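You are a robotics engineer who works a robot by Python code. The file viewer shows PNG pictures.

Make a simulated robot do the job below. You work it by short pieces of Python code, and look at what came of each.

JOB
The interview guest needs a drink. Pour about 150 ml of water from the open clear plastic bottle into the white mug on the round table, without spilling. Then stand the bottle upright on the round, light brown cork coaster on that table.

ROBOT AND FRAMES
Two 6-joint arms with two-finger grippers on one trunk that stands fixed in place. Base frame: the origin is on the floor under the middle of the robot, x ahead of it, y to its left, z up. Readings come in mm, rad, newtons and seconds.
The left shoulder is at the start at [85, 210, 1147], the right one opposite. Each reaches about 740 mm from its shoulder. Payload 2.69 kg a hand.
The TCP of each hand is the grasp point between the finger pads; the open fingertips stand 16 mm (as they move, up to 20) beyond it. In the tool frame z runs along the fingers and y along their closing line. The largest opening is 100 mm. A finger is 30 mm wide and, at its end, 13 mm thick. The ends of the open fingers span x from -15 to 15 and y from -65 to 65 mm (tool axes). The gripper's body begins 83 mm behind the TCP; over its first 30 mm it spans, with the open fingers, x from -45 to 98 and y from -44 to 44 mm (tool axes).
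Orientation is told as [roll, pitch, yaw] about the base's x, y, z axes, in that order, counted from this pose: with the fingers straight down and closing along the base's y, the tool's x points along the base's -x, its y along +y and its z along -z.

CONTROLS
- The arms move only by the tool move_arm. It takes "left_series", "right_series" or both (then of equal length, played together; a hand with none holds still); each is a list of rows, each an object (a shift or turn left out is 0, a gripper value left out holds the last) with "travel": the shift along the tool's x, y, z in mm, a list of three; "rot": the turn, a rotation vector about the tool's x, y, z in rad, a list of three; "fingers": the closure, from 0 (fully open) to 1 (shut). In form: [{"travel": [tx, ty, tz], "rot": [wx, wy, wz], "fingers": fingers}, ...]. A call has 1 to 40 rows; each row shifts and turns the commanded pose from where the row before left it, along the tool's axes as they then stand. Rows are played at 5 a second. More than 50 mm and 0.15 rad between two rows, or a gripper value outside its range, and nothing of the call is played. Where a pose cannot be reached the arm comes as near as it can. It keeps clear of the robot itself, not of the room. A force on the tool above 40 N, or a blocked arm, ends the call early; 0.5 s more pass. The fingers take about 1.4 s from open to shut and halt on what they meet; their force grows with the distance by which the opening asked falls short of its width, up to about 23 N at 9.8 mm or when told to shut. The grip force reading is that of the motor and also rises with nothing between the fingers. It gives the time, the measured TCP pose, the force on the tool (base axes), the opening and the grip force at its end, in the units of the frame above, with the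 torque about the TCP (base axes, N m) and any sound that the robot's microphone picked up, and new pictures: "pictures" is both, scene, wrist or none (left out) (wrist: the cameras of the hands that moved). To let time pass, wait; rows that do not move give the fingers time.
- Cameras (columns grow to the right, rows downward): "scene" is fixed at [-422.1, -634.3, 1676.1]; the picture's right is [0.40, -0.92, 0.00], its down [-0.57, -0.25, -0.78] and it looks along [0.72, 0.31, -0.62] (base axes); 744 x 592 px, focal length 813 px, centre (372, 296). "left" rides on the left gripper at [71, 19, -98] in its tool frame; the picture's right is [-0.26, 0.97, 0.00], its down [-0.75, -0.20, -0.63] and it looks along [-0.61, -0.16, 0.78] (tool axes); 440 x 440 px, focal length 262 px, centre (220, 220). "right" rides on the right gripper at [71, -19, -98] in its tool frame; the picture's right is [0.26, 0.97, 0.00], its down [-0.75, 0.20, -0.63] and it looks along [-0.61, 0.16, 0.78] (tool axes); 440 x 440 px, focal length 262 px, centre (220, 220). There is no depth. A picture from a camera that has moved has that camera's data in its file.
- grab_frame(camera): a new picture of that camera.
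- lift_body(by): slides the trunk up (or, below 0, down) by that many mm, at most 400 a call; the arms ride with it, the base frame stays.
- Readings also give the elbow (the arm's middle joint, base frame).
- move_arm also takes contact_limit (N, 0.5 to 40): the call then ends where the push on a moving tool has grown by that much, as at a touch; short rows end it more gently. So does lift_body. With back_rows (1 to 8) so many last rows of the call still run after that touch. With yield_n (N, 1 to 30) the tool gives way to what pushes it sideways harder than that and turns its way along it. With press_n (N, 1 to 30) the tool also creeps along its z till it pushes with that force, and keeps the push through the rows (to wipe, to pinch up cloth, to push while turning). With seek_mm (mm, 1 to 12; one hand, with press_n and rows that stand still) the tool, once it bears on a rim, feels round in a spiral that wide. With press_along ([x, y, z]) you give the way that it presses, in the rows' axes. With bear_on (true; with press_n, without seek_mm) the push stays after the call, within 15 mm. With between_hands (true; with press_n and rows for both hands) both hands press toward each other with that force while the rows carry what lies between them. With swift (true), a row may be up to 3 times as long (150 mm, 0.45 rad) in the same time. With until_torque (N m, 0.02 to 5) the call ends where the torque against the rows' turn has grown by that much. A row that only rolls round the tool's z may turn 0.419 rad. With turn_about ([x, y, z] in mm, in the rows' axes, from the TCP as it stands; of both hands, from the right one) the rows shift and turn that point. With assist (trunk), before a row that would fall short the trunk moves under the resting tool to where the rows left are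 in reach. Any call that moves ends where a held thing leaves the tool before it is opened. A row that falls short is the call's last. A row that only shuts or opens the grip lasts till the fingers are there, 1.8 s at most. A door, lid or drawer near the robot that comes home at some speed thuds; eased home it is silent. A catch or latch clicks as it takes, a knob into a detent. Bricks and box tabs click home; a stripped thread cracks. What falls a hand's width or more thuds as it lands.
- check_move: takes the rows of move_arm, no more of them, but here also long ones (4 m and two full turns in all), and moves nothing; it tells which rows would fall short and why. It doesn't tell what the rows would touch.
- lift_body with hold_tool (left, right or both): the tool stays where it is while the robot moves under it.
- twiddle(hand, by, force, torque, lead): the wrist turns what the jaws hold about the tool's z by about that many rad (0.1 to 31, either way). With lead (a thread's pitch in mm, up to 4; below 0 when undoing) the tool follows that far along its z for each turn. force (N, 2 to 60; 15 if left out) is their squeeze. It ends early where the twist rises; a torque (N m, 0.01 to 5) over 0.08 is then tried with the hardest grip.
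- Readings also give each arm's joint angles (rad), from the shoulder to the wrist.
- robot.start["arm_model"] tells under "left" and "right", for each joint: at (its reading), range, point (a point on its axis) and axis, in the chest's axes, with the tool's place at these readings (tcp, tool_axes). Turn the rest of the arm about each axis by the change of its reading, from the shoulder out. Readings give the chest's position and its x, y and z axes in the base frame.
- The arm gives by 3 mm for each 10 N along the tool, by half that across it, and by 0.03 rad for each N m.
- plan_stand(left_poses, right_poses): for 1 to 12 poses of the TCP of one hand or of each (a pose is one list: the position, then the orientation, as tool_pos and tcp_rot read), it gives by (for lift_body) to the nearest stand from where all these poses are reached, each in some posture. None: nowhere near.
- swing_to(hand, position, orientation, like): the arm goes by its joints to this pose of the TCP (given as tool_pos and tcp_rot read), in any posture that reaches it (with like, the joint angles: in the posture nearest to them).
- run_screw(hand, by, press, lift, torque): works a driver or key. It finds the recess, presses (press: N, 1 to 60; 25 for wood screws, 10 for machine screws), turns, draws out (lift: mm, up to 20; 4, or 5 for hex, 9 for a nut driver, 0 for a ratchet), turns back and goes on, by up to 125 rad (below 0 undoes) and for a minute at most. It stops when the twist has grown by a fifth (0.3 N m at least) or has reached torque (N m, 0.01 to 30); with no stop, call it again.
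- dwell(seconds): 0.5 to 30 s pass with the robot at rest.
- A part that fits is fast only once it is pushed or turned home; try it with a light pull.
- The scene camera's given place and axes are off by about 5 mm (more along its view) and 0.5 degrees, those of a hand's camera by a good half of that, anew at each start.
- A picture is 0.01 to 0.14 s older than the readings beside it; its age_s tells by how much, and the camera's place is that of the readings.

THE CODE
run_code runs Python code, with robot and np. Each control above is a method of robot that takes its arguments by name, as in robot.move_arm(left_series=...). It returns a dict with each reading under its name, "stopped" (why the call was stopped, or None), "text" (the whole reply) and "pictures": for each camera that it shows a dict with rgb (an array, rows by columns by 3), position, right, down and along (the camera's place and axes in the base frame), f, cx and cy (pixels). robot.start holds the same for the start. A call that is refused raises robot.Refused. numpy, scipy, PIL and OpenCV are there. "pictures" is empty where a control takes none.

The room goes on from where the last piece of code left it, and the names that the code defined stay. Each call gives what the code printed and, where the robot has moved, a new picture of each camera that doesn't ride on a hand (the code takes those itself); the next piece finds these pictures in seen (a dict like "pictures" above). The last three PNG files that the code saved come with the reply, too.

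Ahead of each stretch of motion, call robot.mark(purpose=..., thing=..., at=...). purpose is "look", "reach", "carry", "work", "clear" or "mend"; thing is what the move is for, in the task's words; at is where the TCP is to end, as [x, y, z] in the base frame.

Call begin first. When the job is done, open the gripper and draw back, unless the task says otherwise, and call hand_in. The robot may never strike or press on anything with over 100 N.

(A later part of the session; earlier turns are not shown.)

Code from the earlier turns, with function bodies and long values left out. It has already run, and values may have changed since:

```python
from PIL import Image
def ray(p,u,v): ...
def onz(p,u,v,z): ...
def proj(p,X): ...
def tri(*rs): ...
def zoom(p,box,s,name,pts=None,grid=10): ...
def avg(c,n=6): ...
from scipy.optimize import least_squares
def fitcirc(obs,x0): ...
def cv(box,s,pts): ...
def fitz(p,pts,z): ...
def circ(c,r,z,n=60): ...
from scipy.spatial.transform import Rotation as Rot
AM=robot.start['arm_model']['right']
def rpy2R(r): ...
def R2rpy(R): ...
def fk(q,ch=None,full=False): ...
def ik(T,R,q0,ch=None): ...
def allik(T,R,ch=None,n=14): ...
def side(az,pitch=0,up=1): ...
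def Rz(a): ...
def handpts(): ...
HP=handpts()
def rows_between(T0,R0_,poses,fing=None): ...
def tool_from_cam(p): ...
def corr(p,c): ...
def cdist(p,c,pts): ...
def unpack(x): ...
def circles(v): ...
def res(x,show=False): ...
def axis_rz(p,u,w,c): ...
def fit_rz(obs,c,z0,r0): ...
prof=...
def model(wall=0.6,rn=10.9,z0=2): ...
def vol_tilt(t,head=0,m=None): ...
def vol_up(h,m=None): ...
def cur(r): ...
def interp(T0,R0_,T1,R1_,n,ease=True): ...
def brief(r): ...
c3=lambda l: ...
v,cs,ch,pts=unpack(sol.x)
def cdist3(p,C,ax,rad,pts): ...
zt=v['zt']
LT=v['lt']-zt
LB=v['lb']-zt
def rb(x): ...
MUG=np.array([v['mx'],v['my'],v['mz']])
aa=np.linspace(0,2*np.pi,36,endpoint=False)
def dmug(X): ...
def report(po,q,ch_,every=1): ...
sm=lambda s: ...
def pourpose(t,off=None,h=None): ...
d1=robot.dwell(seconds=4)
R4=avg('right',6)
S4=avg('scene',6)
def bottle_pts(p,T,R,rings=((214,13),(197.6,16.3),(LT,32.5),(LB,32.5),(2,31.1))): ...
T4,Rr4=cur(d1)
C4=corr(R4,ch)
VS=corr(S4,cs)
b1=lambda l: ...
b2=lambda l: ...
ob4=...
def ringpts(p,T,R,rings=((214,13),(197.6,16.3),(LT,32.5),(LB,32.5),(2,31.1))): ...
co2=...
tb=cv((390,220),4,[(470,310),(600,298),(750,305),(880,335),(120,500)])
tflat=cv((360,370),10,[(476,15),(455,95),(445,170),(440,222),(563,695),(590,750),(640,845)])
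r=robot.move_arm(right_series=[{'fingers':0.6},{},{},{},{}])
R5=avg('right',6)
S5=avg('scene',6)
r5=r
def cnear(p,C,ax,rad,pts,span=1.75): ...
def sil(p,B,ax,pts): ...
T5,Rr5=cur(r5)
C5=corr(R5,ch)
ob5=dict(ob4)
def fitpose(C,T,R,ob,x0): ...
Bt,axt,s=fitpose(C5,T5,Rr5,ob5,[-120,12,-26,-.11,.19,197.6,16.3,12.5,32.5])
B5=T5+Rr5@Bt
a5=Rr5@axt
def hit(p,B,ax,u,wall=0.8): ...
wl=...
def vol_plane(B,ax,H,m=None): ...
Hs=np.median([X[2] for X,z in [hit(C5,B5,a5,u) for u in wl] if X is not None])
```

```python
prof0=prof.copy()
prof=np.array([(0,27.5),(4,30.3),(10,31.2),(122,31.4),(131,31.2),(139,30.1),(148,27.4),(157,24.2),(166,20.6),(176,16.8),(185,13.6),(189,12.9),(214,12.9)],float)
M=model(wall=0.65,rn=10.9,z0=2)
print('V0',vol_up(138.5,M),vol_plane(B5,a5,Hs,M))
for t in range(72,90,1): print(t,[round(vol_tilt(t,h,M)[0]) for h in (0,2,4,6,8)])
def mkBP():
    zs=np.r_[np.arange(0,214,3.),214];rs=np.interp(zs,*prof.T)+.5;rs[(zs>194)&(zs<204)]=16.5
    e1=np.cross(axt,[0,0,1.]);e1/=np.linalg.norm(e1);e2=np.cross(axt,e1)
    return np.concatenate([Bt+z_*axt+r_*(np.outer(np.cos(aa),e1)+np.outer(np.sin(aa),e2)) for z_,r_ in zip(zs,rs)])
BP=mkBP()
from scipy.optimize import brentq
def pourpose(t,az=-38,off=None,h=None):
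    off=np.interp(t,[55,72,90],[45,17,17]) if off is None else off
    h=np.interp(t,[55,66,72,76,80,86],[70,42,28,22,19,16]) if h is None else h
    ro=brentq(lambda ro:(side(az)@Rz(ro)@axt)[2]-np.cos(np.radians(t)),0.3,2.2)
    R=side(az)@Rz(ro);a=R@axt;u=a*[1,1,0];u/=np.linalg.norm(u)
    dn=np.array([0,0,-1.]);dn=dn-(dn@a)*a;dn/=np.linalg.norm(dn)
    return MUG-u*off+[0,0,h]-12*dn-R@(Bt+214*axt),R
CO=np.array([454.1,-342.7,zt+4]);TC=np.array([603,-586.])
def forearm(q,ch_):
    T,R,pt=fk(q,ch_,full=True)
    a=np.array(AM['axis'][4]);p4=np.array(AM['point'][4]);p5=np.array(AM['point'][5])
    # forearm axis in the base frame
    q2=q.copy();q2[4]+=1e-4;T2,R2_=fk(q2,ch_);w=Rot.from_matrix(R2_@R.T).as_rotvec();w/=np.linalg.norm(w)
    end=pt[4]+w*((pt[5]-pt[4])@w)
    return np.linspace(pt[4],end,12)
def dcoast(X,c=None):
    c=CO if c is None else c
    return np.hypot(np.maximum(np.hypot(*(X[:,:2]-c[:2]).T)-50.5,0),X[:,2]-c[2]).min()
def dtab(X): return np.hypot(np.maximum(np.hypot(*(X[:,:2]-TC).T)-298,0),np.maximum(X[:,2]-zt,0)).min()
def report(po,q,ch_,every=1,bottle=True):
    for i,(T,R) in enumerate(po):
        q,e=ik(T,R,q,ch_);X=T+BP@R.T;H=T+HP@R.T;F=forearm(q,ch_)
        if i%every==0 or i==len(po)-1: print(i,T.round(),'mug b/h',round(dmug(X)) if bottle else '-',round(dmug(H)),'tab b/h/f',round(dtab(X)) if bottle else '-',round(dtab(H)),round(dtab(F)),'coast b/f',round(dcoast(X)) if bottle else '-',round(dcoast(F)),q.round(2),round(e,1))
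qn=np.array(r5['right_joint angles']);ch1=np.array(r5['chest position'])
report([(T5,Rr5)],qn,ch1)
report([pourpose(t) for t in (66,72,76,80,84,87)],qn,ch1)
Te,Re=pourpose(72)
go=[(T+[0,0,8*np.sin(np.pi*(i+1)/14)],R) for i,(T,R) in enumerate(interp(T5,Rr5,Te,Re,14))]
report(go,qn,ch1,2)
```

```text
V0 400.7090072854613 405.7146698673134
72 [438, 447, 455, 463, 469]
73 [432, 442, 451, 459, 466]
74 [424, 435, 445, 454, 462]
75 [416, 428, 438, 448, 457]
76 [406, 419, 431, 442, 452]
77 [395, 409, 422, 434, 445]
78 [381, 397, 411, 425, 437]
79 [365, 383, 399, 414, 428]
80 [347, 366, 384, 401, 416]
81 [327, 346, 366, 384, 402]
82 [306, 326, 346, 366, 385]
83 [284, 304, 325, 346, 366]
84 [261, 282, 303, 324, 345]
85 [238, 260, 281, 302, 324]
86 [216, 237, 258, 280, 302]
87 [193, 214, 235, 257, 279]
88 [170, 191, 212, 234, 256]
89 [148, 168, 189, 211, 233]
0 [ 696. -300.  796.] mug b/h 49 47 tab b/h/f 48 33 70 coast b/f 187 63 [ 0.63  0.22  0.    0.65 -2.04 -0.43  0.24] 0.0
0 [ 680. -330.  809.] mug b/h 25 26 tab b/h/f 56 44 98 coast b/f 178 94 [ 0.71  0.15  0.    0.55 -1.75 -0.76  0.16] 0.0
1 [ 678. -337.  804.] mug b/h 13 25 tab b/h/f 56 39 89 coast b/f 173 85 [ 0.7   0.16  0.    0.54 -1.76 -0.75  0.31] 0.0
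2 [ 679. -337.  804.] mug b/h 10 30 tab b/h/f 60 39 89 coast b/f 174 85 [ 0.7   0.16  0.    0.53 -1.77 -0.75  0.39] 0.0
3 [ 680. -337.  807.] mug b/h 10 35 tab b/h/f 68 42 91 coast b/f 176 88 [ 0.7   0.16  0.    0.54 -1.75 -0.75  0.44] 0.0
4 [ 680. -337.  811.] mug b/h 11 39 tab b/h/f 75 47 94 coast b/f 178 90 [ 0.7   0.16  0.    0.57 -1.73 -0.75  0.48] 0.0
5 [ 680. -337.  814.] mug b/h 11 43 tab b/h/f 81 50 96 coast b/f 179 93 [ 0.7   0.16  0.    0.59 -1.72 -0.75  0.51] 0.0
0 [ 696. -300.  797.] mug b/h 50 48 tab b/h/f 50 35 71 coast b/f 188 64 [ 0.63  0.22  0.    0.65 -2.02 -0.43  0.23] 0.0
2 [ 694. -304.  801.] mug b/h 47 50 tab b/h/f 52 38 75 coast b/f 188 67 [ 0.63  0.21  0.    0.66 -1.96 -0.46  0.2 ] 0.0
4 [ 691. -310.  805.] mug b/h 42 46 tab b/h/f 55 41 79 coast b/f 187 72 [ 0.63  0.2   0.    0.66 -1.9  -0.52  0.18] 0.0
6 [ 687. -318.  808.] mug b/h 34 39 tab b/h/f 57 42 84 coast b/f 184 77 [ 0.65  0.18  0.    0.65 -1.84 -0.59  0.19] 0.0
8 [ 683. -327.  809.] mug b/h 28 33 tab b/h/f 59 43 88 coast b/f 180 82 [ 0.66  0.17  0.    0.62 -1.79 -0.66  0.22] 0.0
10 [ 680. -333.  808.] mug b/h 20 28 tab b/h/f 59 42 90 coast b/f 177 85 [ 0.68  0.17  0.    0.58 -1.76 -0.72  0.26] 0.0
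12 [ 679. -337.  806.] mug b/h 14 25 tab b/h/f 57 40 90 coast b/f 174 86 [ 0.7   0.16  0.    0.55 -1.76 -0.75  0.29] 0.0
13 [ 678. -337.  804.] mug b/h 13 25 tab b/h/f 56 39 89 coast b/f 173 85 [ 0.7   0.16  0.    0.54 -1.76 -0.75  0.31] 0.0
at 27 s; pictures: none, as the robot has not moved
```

```python
robot.mark(purpose='work',thing='pour water from the bottle into the white mug',at=pourpose(83)[0].tolist())
rows=rows_between(T5,Rr5,go)
r=robot.move_arm(right_series=rows);brief(r)
d2=robot.dwell(seconds=3);print(d2['right_mean force'],d2['right_wrist_torque'])
T6,Rr6=cur(d2);print(T6-Te,Rot.from_matrix(Re.T@Rr6).as_rotvec(),'tilt',np.degrees(np.arccos((Rr6@axt)[2])))
R6=avg('right',6);S6=avg('scene',6)
def lipof(T,R):
    a=R@axt;dn=np.array([0,0,-1.]);dn=dn-(dn@a)*a;dn/=np.linalg.norm(dn);return T+R@(Bt+214*axt)+10.9*dn
print('lip',lipof(T6,Rr6)-MUG)
zoom(R6,(110,0,330,300),5,'a.png',pts=ringpts(corr(R6,ch),T6,Rr6,((198.6,15.9),(LT,31.9))))
VS=corr(S6,cs)
zoom(S6,(420,250,560,380),9,'b.png',pts=np.r_[ringpts(VS,T6,Rr6,((214,12.9),(198.6,15.9))),proj(VS,np.array([lipof(T6,Rr6)*[1,1,0]+[0,0,MUG[2]],MUG]))])
```

```text
time 29.8
stopped None
right_tool_pos [679.9, -335.9, 803.0]
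right_tcp_rot [-1.57, 0.22, 0.907]
right_wrist_force [0.1, 0.5, -4.3]
right_wrist_torque [-0.16, 0.05, -0.02]
right_finger_gap 61.7
right_finger_force 21.4
right_joint angles [0.705, 0.159, 0.0, 0.527, -1.77, -0.761, 0.312]
chest position [0.9, 0.3, 1059.2]
[0.05, -0.05, -4.11] [-0.16, 0.08, -0.02]
[ 1.61453634  1.45077438 -0.84128505] [-0.00092003  0.00055902 -0.00342687] tilt 71.82332564624578
lip [ 8.14618705 17.56073123 28.45980448]
at 33 s; pictures: scene, a.png, b.png
```

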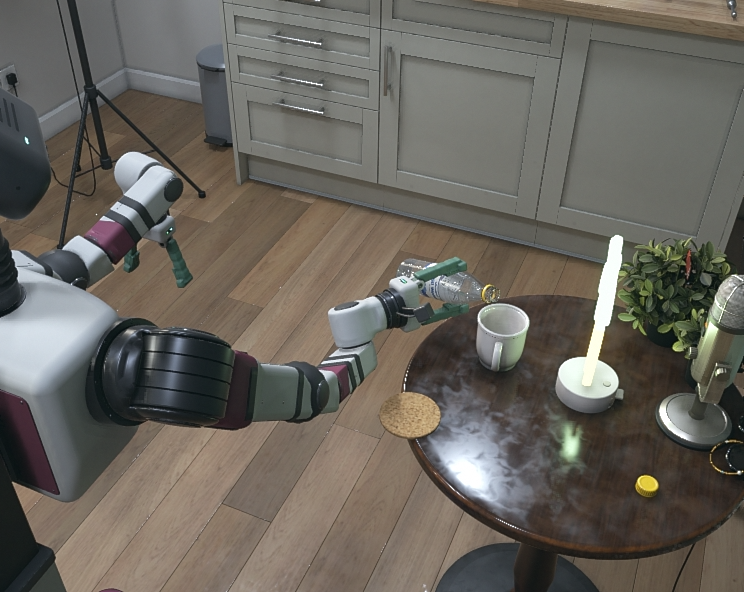

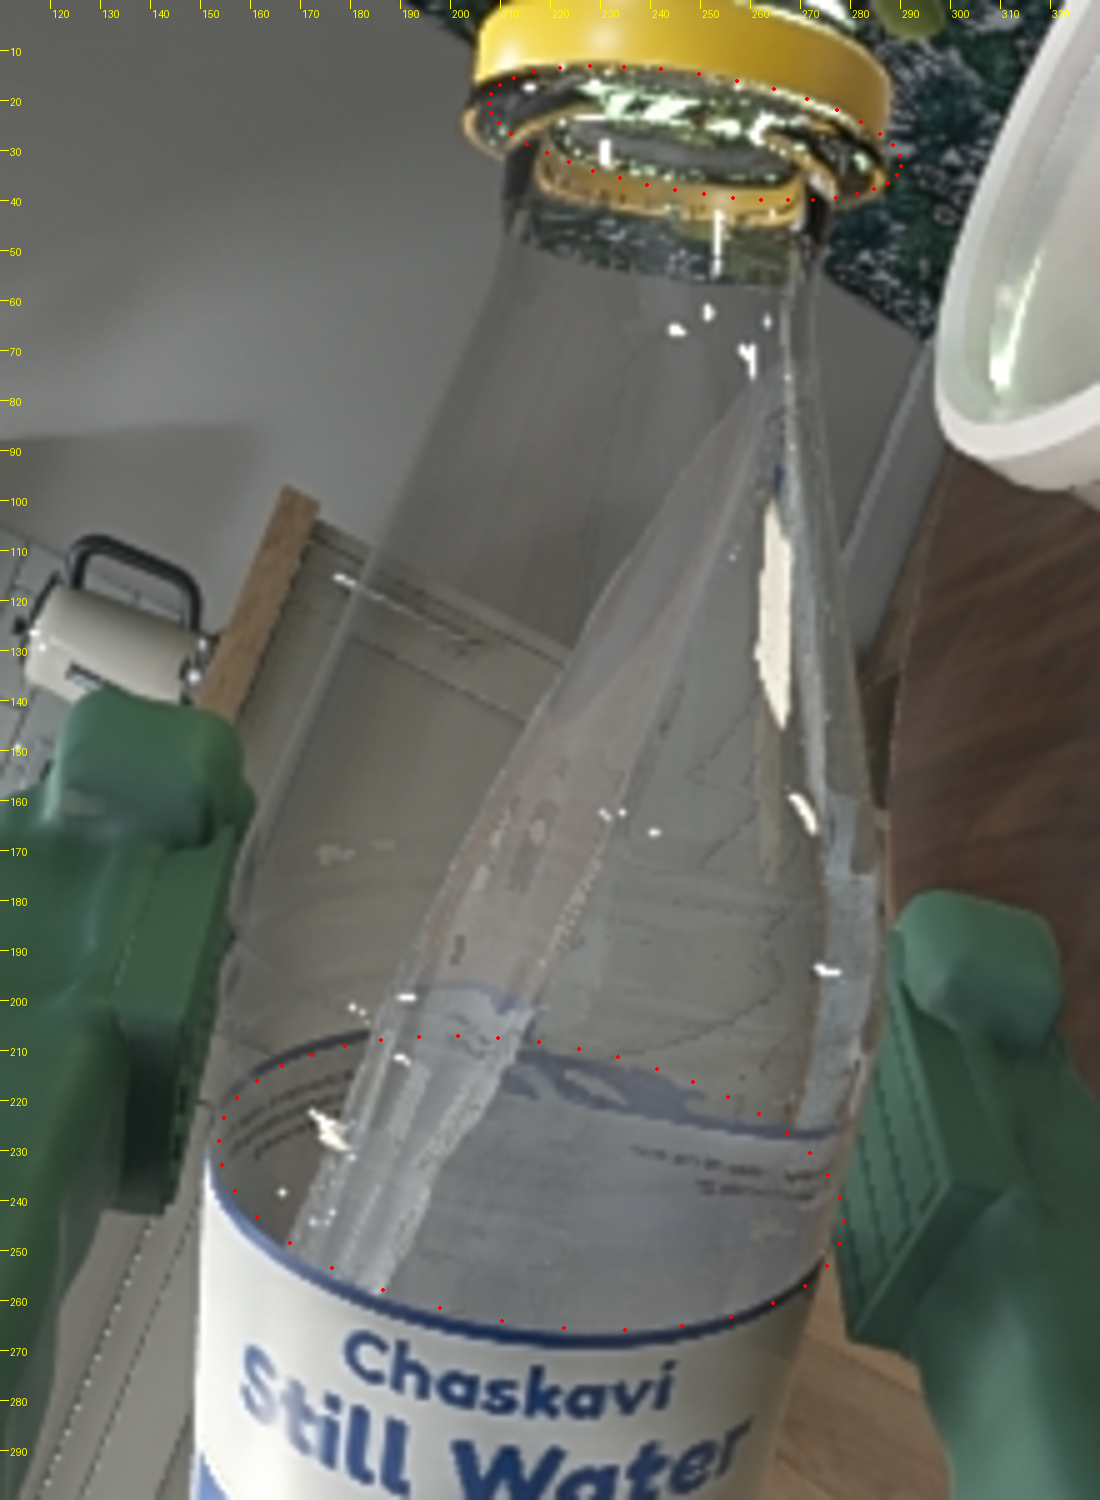

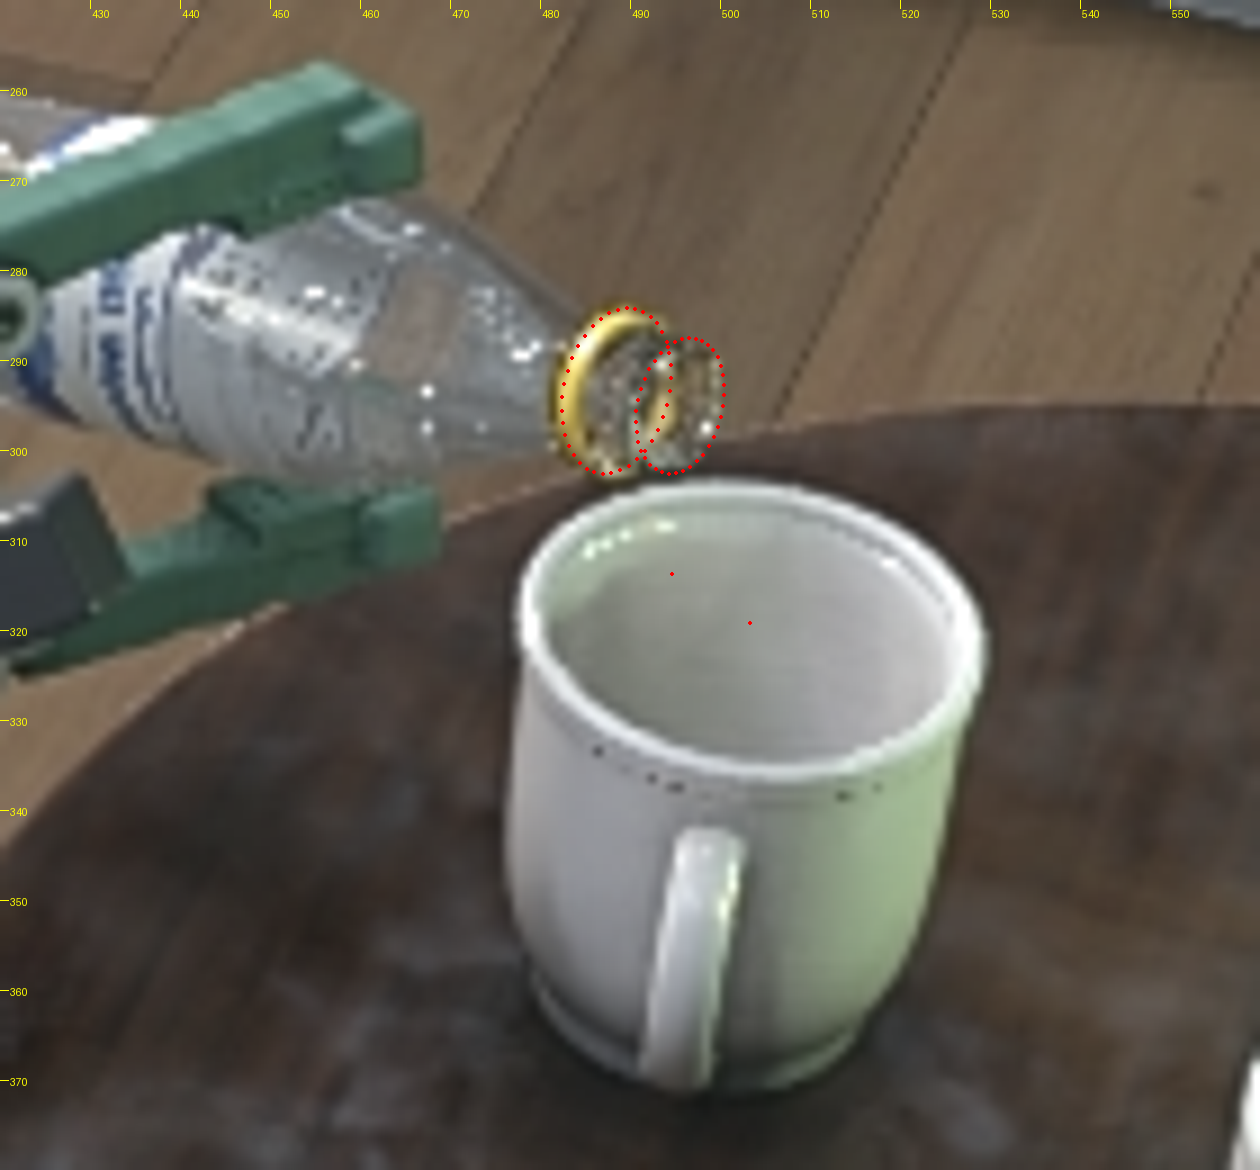

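```python
C6=corr(R6,ch)
print('mug rim check px',np.round(cdist(C6,(*MUG,v['mr']),cv((110,0),5,[(1062,5),(1000,120),(950,270),(935,380),(950,440)])),1))
wl=cv((110,0),5,[(735,490),(690,590),(650,720),(610,830),(570,930),(520,1030),(470,1120),(420,1210),(385,1290)])
B6=T6+Rr6@Bt;a6=Rr6@axt
hs=[X[2] for X,z in [hit(C6,B6,a6,u) for u in wl] if X is not None];print(np.round(hs,1),vol_plane(B6,a6,np.median(hs),M))
ts=[73.5,75.5,77.3,78.7,79.8,80.7,81.4,82,82.5,82.9,83.2,83.4,83.5]
po=[pourpose(t,off=16) for t in ts]
rows=rows_between(T6,Rr6,po)
r=robot.move_arm(right_series=rows,pictures='both');brief(r);pa=r['pictures']
log=[]
for i in range(2):
    d=robot.dwell(seconds=2);log.append((d['time'],d['right_mean force'],d['right_wrist_torque']))
    if i==0: pb={c:robot.grab_frame(camera=c)['pictures'][c] for c in ('scene','right')}
pc={c:robot.grab_frame(camera=c)['pictures'][c] for c in ('scene','right')}
print(log);T7,Rr7=cur(d);print('tilt',np.degrees(np.arccos((Rr7@axt)[2])),lipof(T7,Rr7)-MUG)
def strip(ps,box,s,name):
    w,h=(box[2]-box[0])*s,(box[3]-box[1])*s;im=Image.new('RGB',(w*len(ps),h))
    for i,p in enumerate(ps): im.paste(Image.fromarray(p['rgb']).crop(box).resize((w,h),Image.BICUBIC),(i*w,0))
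    im.save(name)
strip([pa['scene'],pb['scene'],pc['scene']],(455,270,545,385),6,'a.png')
strip([pa['right'],pb['right'],pc['right']],(140,0,380,300),2,'b.png')
zoom(pc['right'],(110,0,330,300),5,'c.png',pts=ringpts(corr(pc['right'],ch),T7,Rr7,((198.6,15.9),(LT,31.9))))
```

```text
mug rim check px [ 0.9  1.7  0.1 -0.6  0.6]
[812.9 813.4 812.6 812.2 812.  812.3 812.5 812.5 811.8] 408.1193943396758
time 35.9
stopped None
right_tool_pos [679.5, -338.6, 809.5]
right_tcp_rot [-1.566, 0.005, 0.909]
right_wrist_force [0.7, -0.9, -4.0]
right_wrist_torque [-0.15, 0.09, 0.0]
right_finger_gap 61.7
right_finger_force 21.4
right_joint angles [0.693, 0.161, 0.0, 0.579, -1.724, -0.745, 0.464]
chest position [0.7, 0.2, 1059.2]
[(38.4, [-0.13, -0.06, -3.56], [-0.14, 0.04, 0.01]), (41.3, [0.07, -0.18, -3.15], [-0.15, 0.05, 0.01])]
tilt 83.75555139536213 [ 6.14558497 13.78293469 17.42482465]
at 42 s; pictures: scene, a.png, b.png, c.png
```

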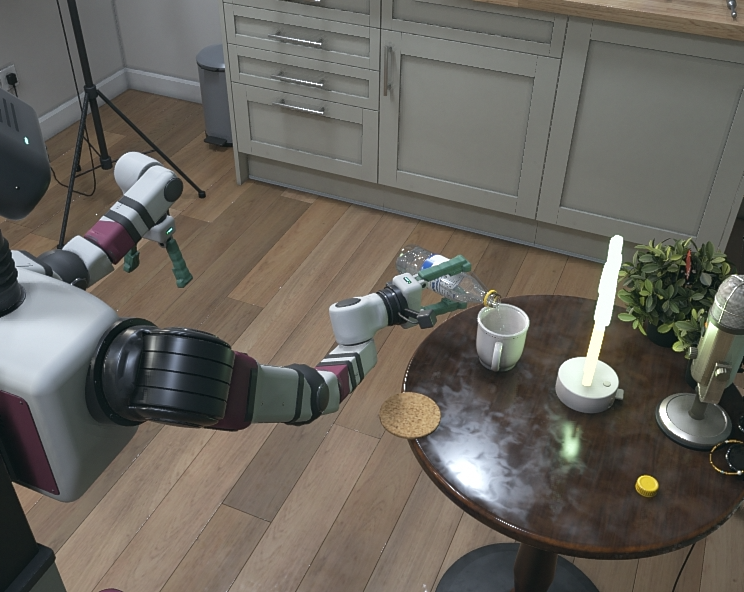

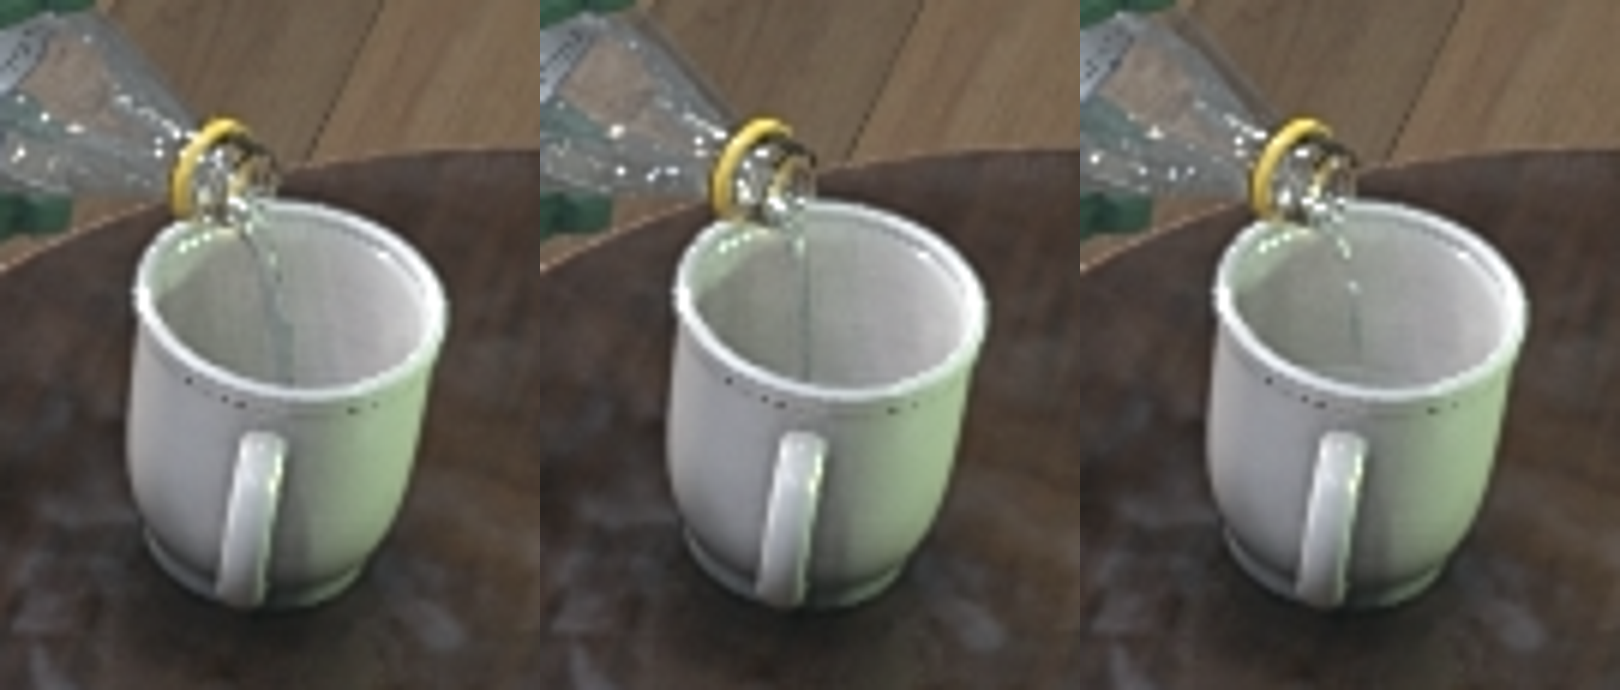

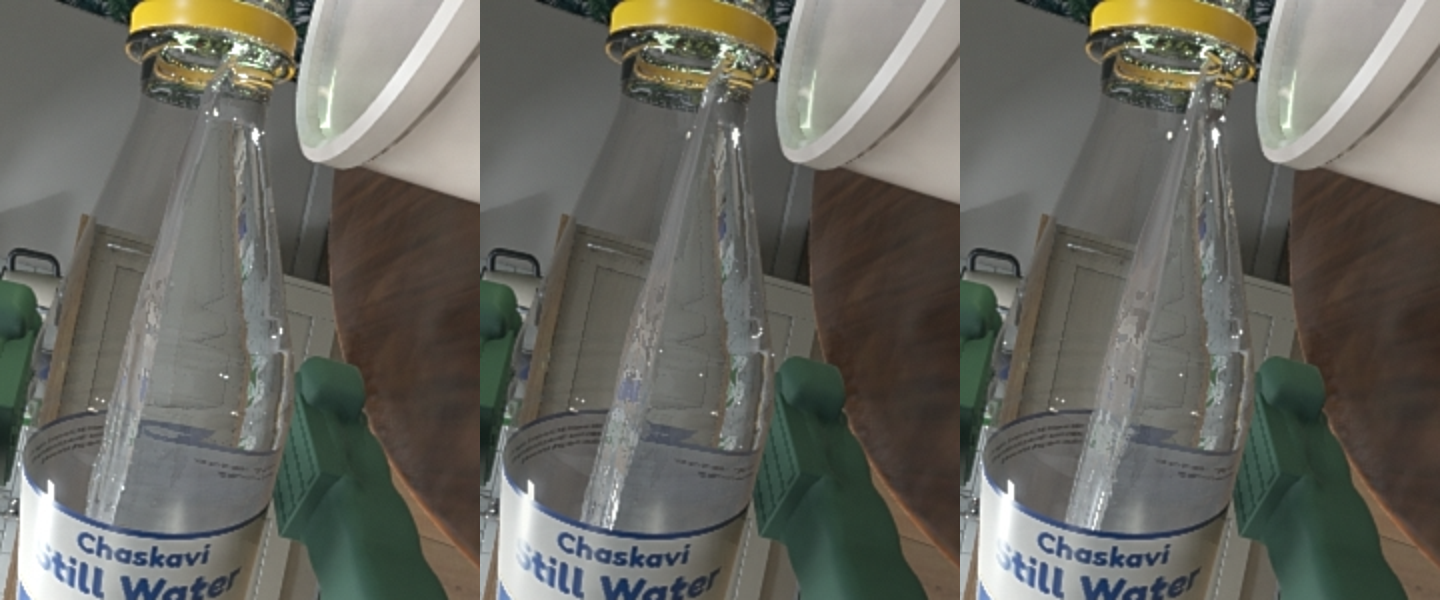

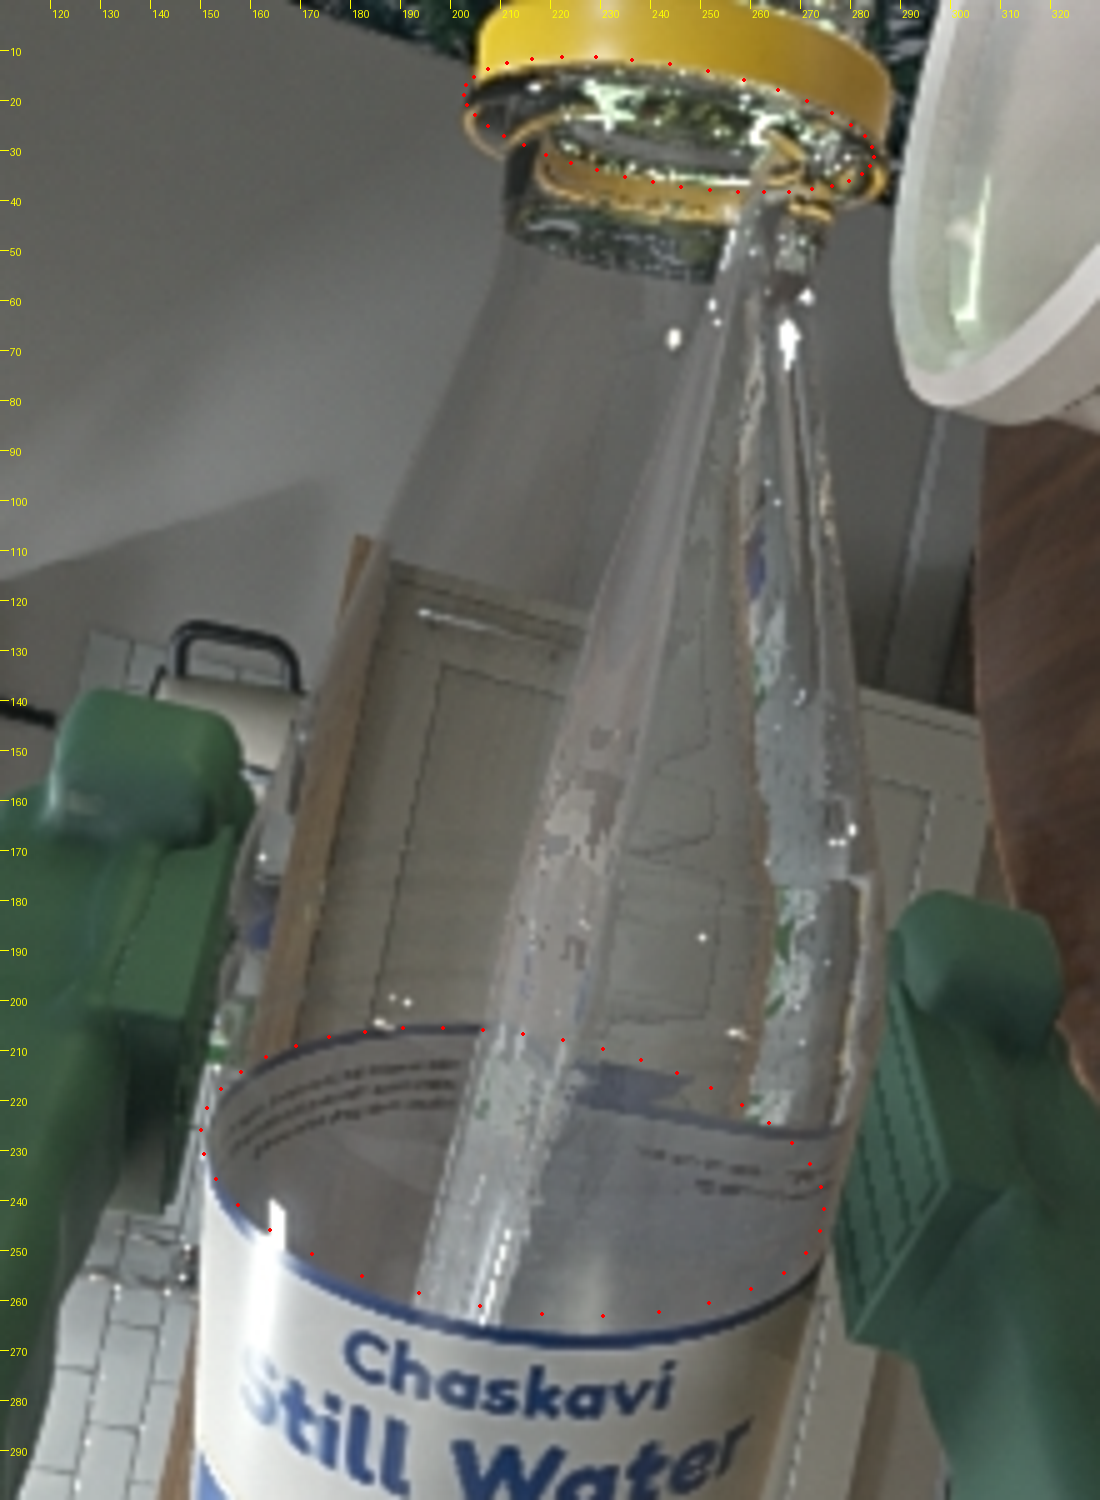

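```python
d=robot.dwell(seconds=3);print(d['time'],d['right_mean force']);d7=d
pd={c:robot.grab_frame(camera=c)['pictures'][c] for c in ('scene','right')}
Mc=np.stack([C5['right'],C5['down'],C5['along']],1);Bc=Mc.T@(B5-C5['position']);ac=Mc.T@a5
def bottle_from_cam(p):
    C=corr(p,ch);Mm=np.stack([C['right'],C['down'],C['along']],1);return C,C['position']+Mm@Bc,Mm@ac
def waterline(B,ax,H,zr=(112,200)):
    dn=np.array([0,0,-1.]);dn=dn-(dn@ax)*ax;sn=np.linalg.norm(dn);dn/=sn;e=np.cross(ax,dn);o=[]
    for z in np.arange(zr[0],zr[1],3.):
        rr=np.interp(z,*M);s_=(B[2]+z*ax[2]-H)/sn
        if abs(s_)<rr:
            for sg in (1,-1):o.append(B+z*ax+s_*dn+sg*np.sqrt(rr*rr-s_*s_)*e)
    return np.array(o)
def level(p,near):
    C,B,ax=bottle_from_cam(p);hs=[X[2] for X,z in [hit(C,B,ax,u,.65) for u in near] if X is not None];H=np.median(hs)
    t=np.degrees(np.arccos(ax[2]));lip=B[2]+214*ax[2]-10.9*np.sin(np.radians(t))
    return dict(H=H,sd=np.std(hs),V=vol_plane(B,ax,H,M),tilt=t,head=H-lip)
near=cv((110,0),5,[(700,480),(665,640),(635,790),(605,940),(575,1080),(540,1200),(505,1320)])
L=level(pc['right'],near);print(L)
print('72deg',level(R6,wl))
C,B,ax=bottle_from_cam(pc['right']);zoom(pc['right'],(160,30,300,280),6,'a.png',pts=proj(C,waterline(B,ax,L['H'])))
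zoom(pd['right'],(160,30,300,280),6,'b.png')
zoom(pd['scene'],(455,270,545,385),10,'c.png')
```

```text
48.3 [0.07, -0.04, -3.24]
{'H': np.float64(810.2035639066115), 'sd': np.float64(0.1988033145759202), 'V': np.float64(299.1380967170007), 'tilt': np.float64(83.7714206109639), 'head': np.float64(3.1129782558203942)}
72deg {'H': np.float64(812.7763596381551), 'sd': np.float64(0.3743577628293232), 'V': np.float64(402.11680103423555), 'tilt': np.float64(71.83067382659807), 'head': np.float64(-7.241166581344373)}
at 49 s; pictures: scene, a.png, b.png, c.png
```

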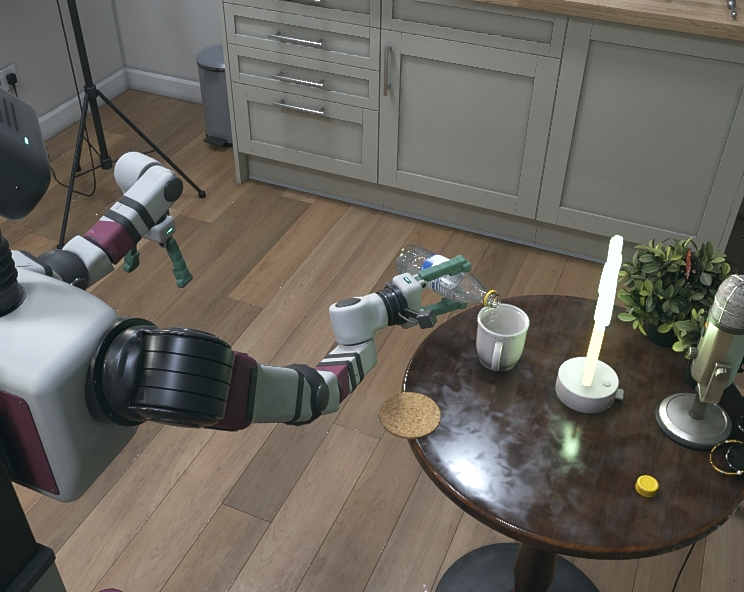

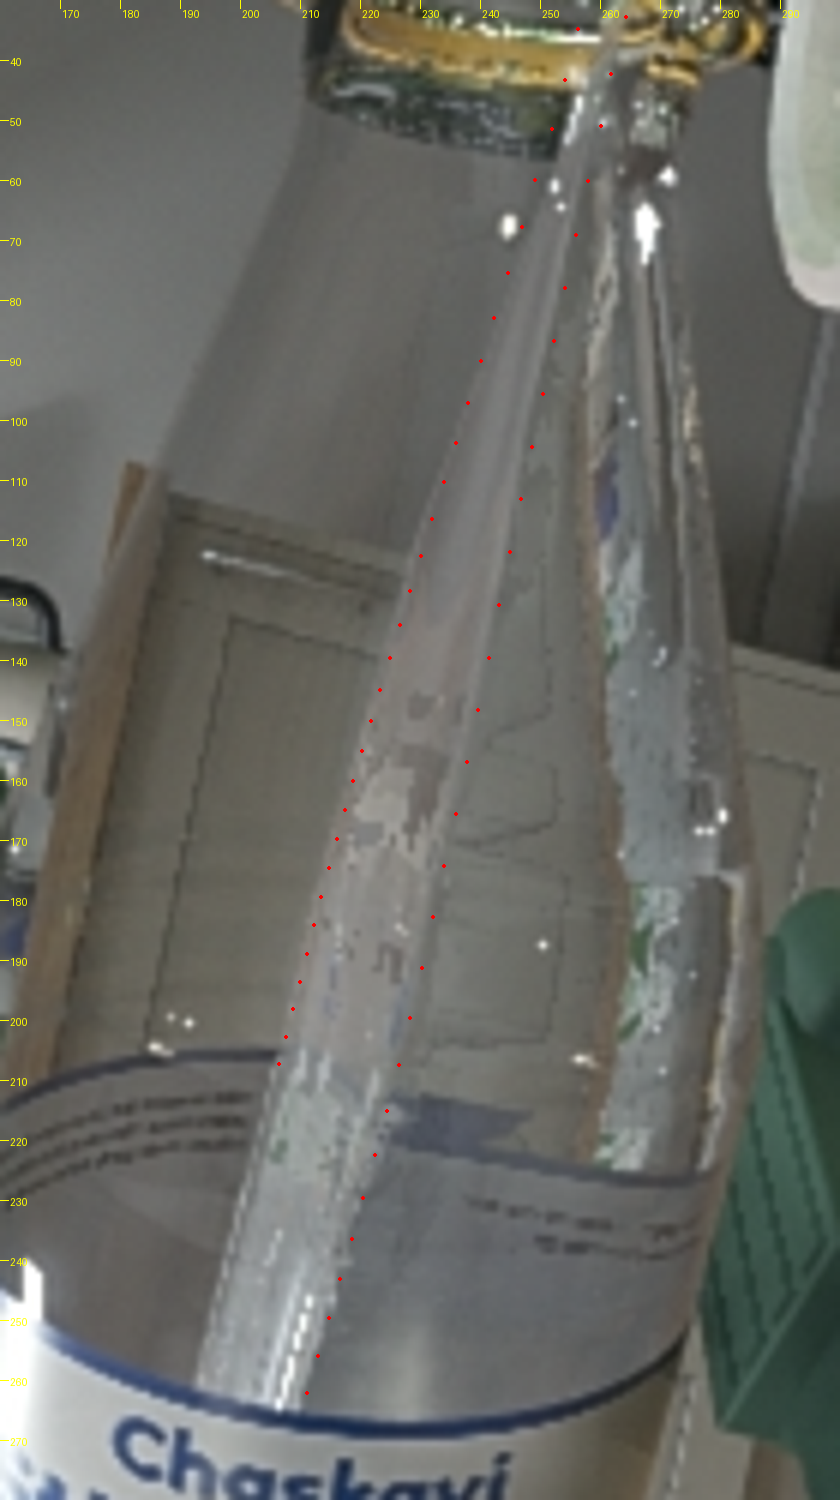

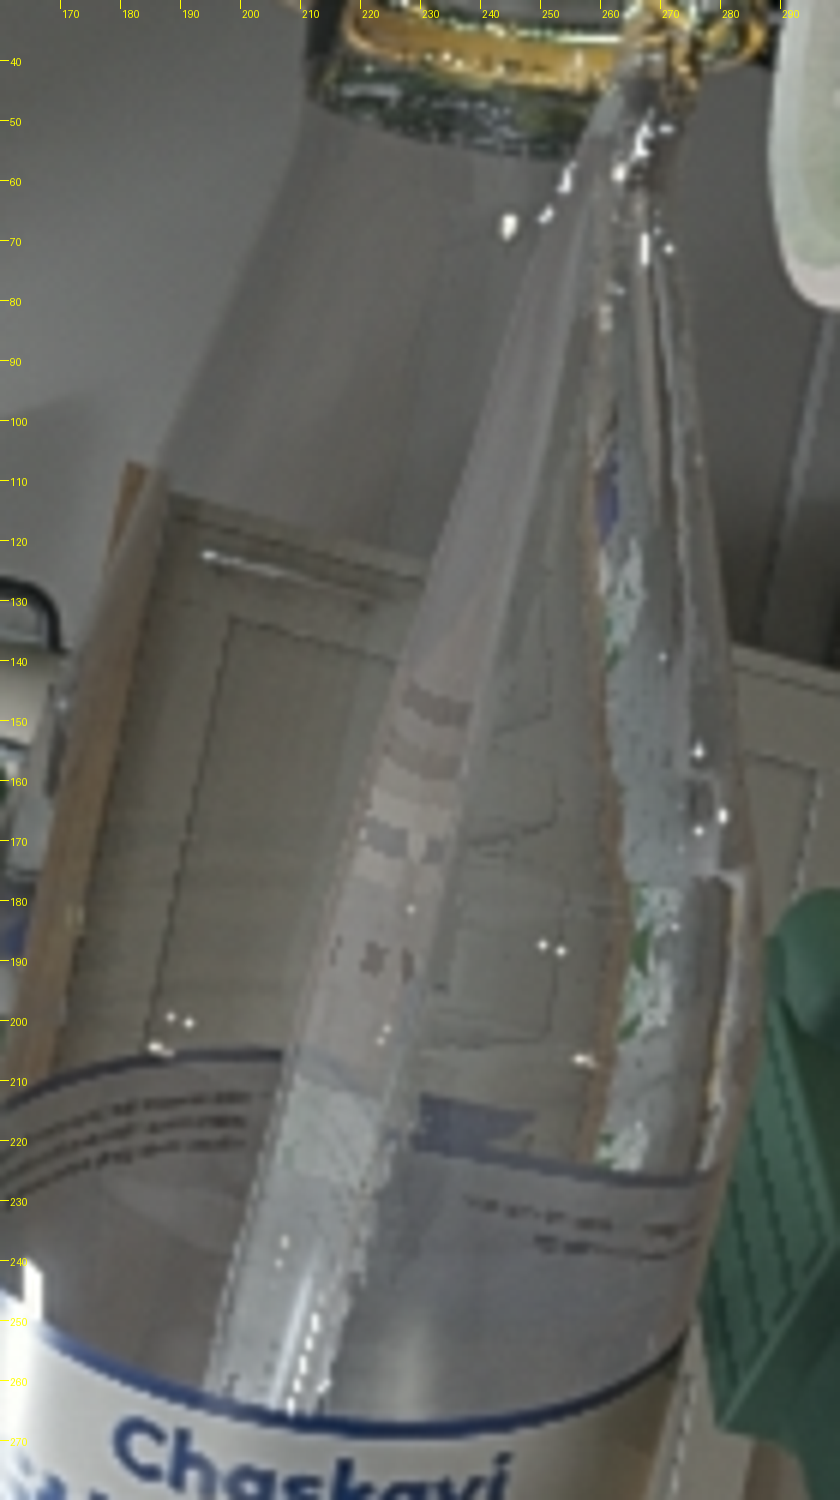

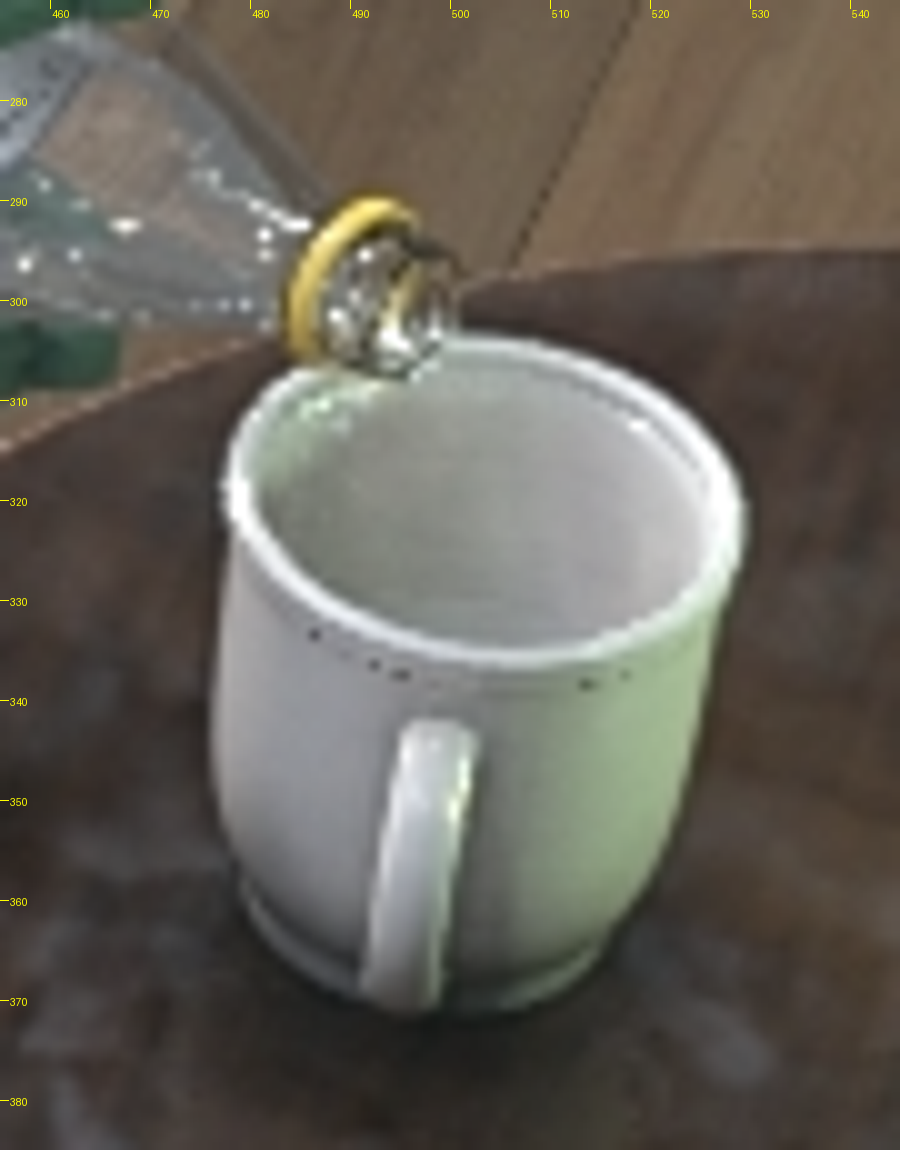

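```python
d=robot.dwell(seconds=10);print(d['time'],d['right_mean force'],d['left_mean force'],d['right_wrist_torque']);d7=d
R7=avg('right',8)
near=cv((160,30),6,[(575,250),(535,450),(497,650),(462,850),(425,1050),(388,1200),(345,1350)])
L=level(R7,near);print(L)
C,B,ax=bottle_from_cam(R7);zoom(R7,(160,30,300,280),6,'a.png',pts=proj(C,waterline(B,ax,L['H'])))
im=np.array(Image.fromarray(R7['rgb']).crop((160,30,300,280)).resize((840,1500),Image.BICUBIC)).astype(float)
Image.fromarray(np.clip((im-85)*3.5+60,0,255).astype(np.uint8)).save('b.png')
```

```text
62.2 [0.02, 0.07, -3.09] [0.08, -0.03, 0.01] [-0.14, 0.07, -0.03]
{'H': np.float64(809.4531256112305), 'sd': np.float64(0.5960811337270829), 'V': np.float64(289.9954474123111), 'tilt': np.float64(83.77867640559356), 'head': np.float64(2.262225347276285)}
at 65 s; pictures: scene, a.png, b.png
```

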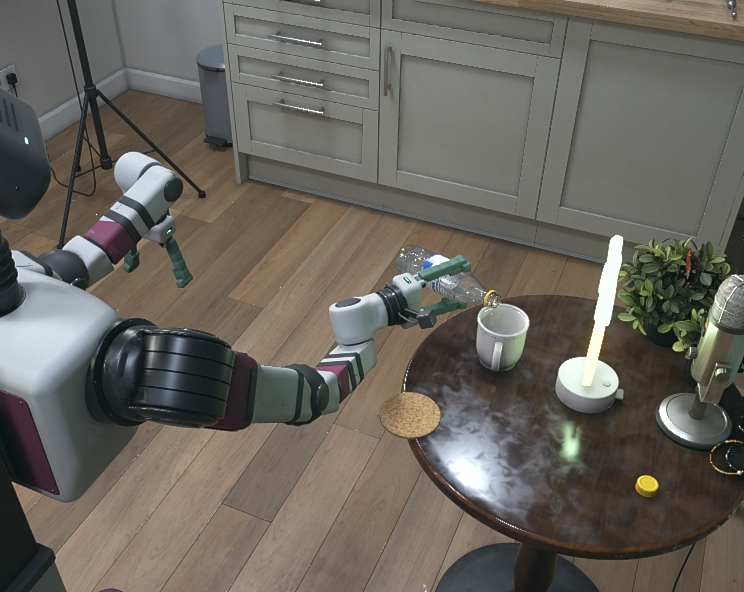

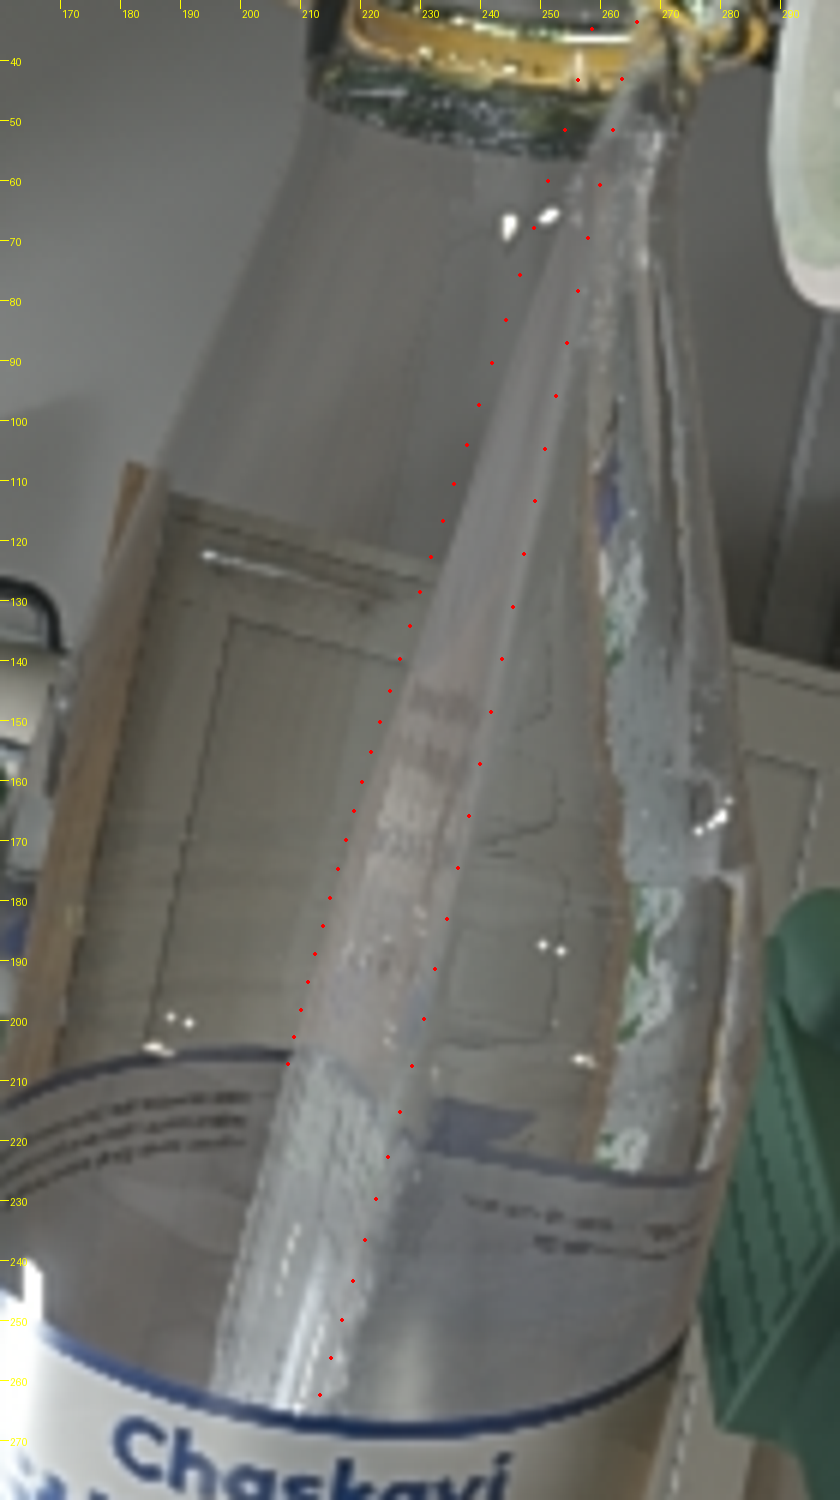

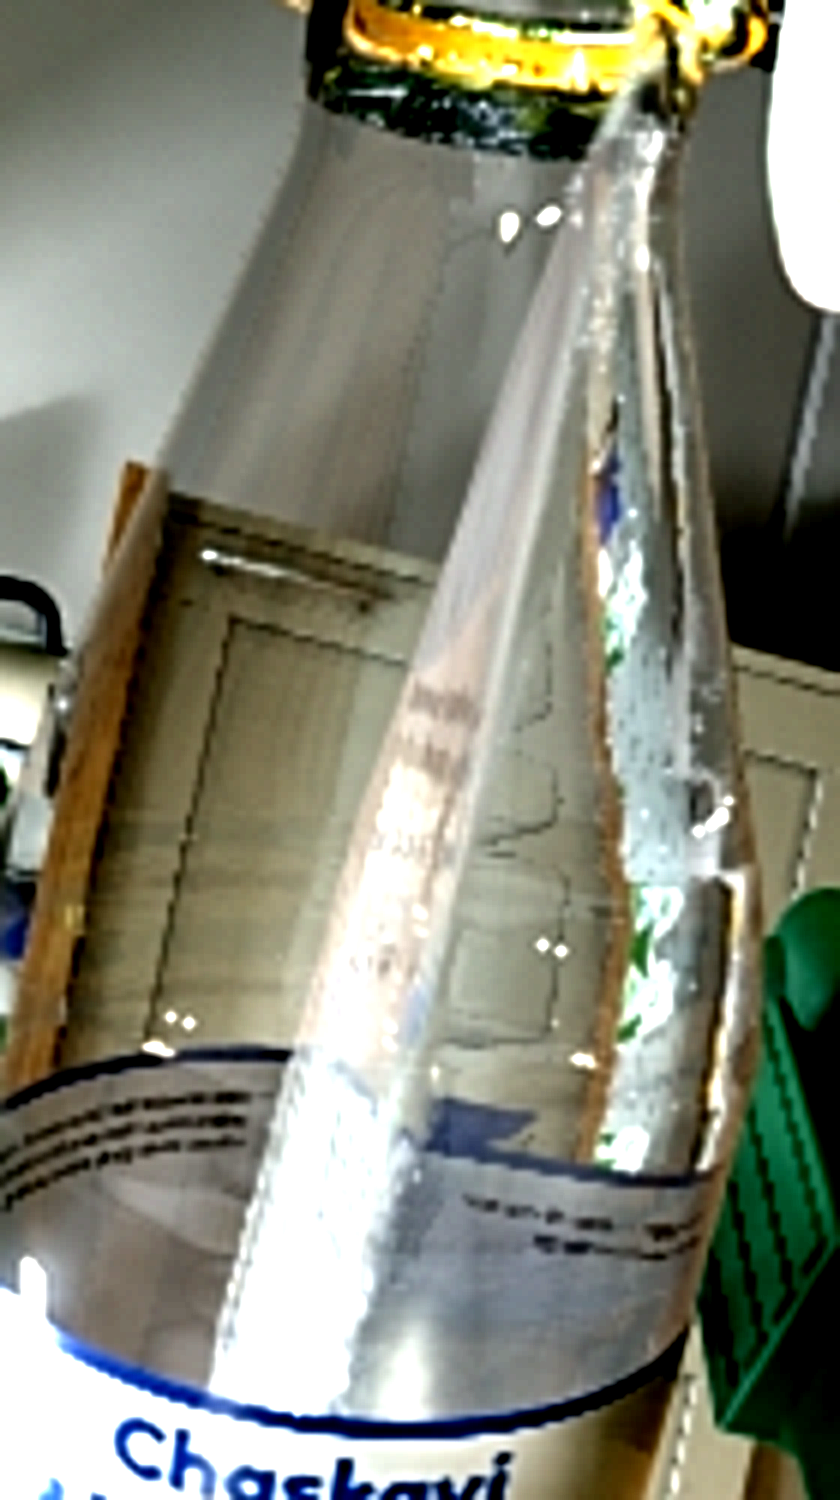

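```python
Ta,Ra=pourpose(83.5,off=16);Tb,Rb=pourpose(85.4,off=16)
rows=rows_between(Ta,Ra,interp(Ta,Ra,Tb,Rb,4))
r=robot.move_arm(right_series=rows,pictures='scene');brief(r);pa=r['pictures']
d=robot.dwell(seconds=6);print(d['time'],d['right_mean force']);pb=robot.grab_frame(camera='scene')['pictures']
d=robot.dwell(seconds=6);print(d['time'],d['right_mean force']);d8=d
R8=avg('right',6);S8=avg('scene',6)
C,B,ax=bottle_from_cam(R8);print('tilt',np.degrees(np.arccos(ax[2])))
H=brentq(lambda H:vol_plane(B,ax,H,M)-245,780,830)
zoom(R8,(160,30,300,280),6,'a.png',pts=proj(C,waterline(B,ax,H)))
strip([pa['scene'],pb['scene'],S8],(455,270,545,385),6,'b.png')
```

```text
time 69.2
stopped None
right_tool_pos [679.3, -337.2, 812.6]
right_tcp_rot [-1.57, -0.024, 0.909]
right_wrist_force [0.3, -0.3, -3.4]
right_wrist_torque [-0.12, 0.05, -0.01]
right_finger_gap 61.7
right_finger_force 21.0
right_joint angles [0.689, 0.161, 0.0, 0.592, -1.719, -0.744, 0.485]
chest position [0.6, 0.3, 1059.2]
75.6 [-0.15, -0.03, -2.8]
82.1 [0.01, 0.02, -2.76]
tilt 85.33121950726576
at 86 s; pictures: scene, a.png, b.png
```

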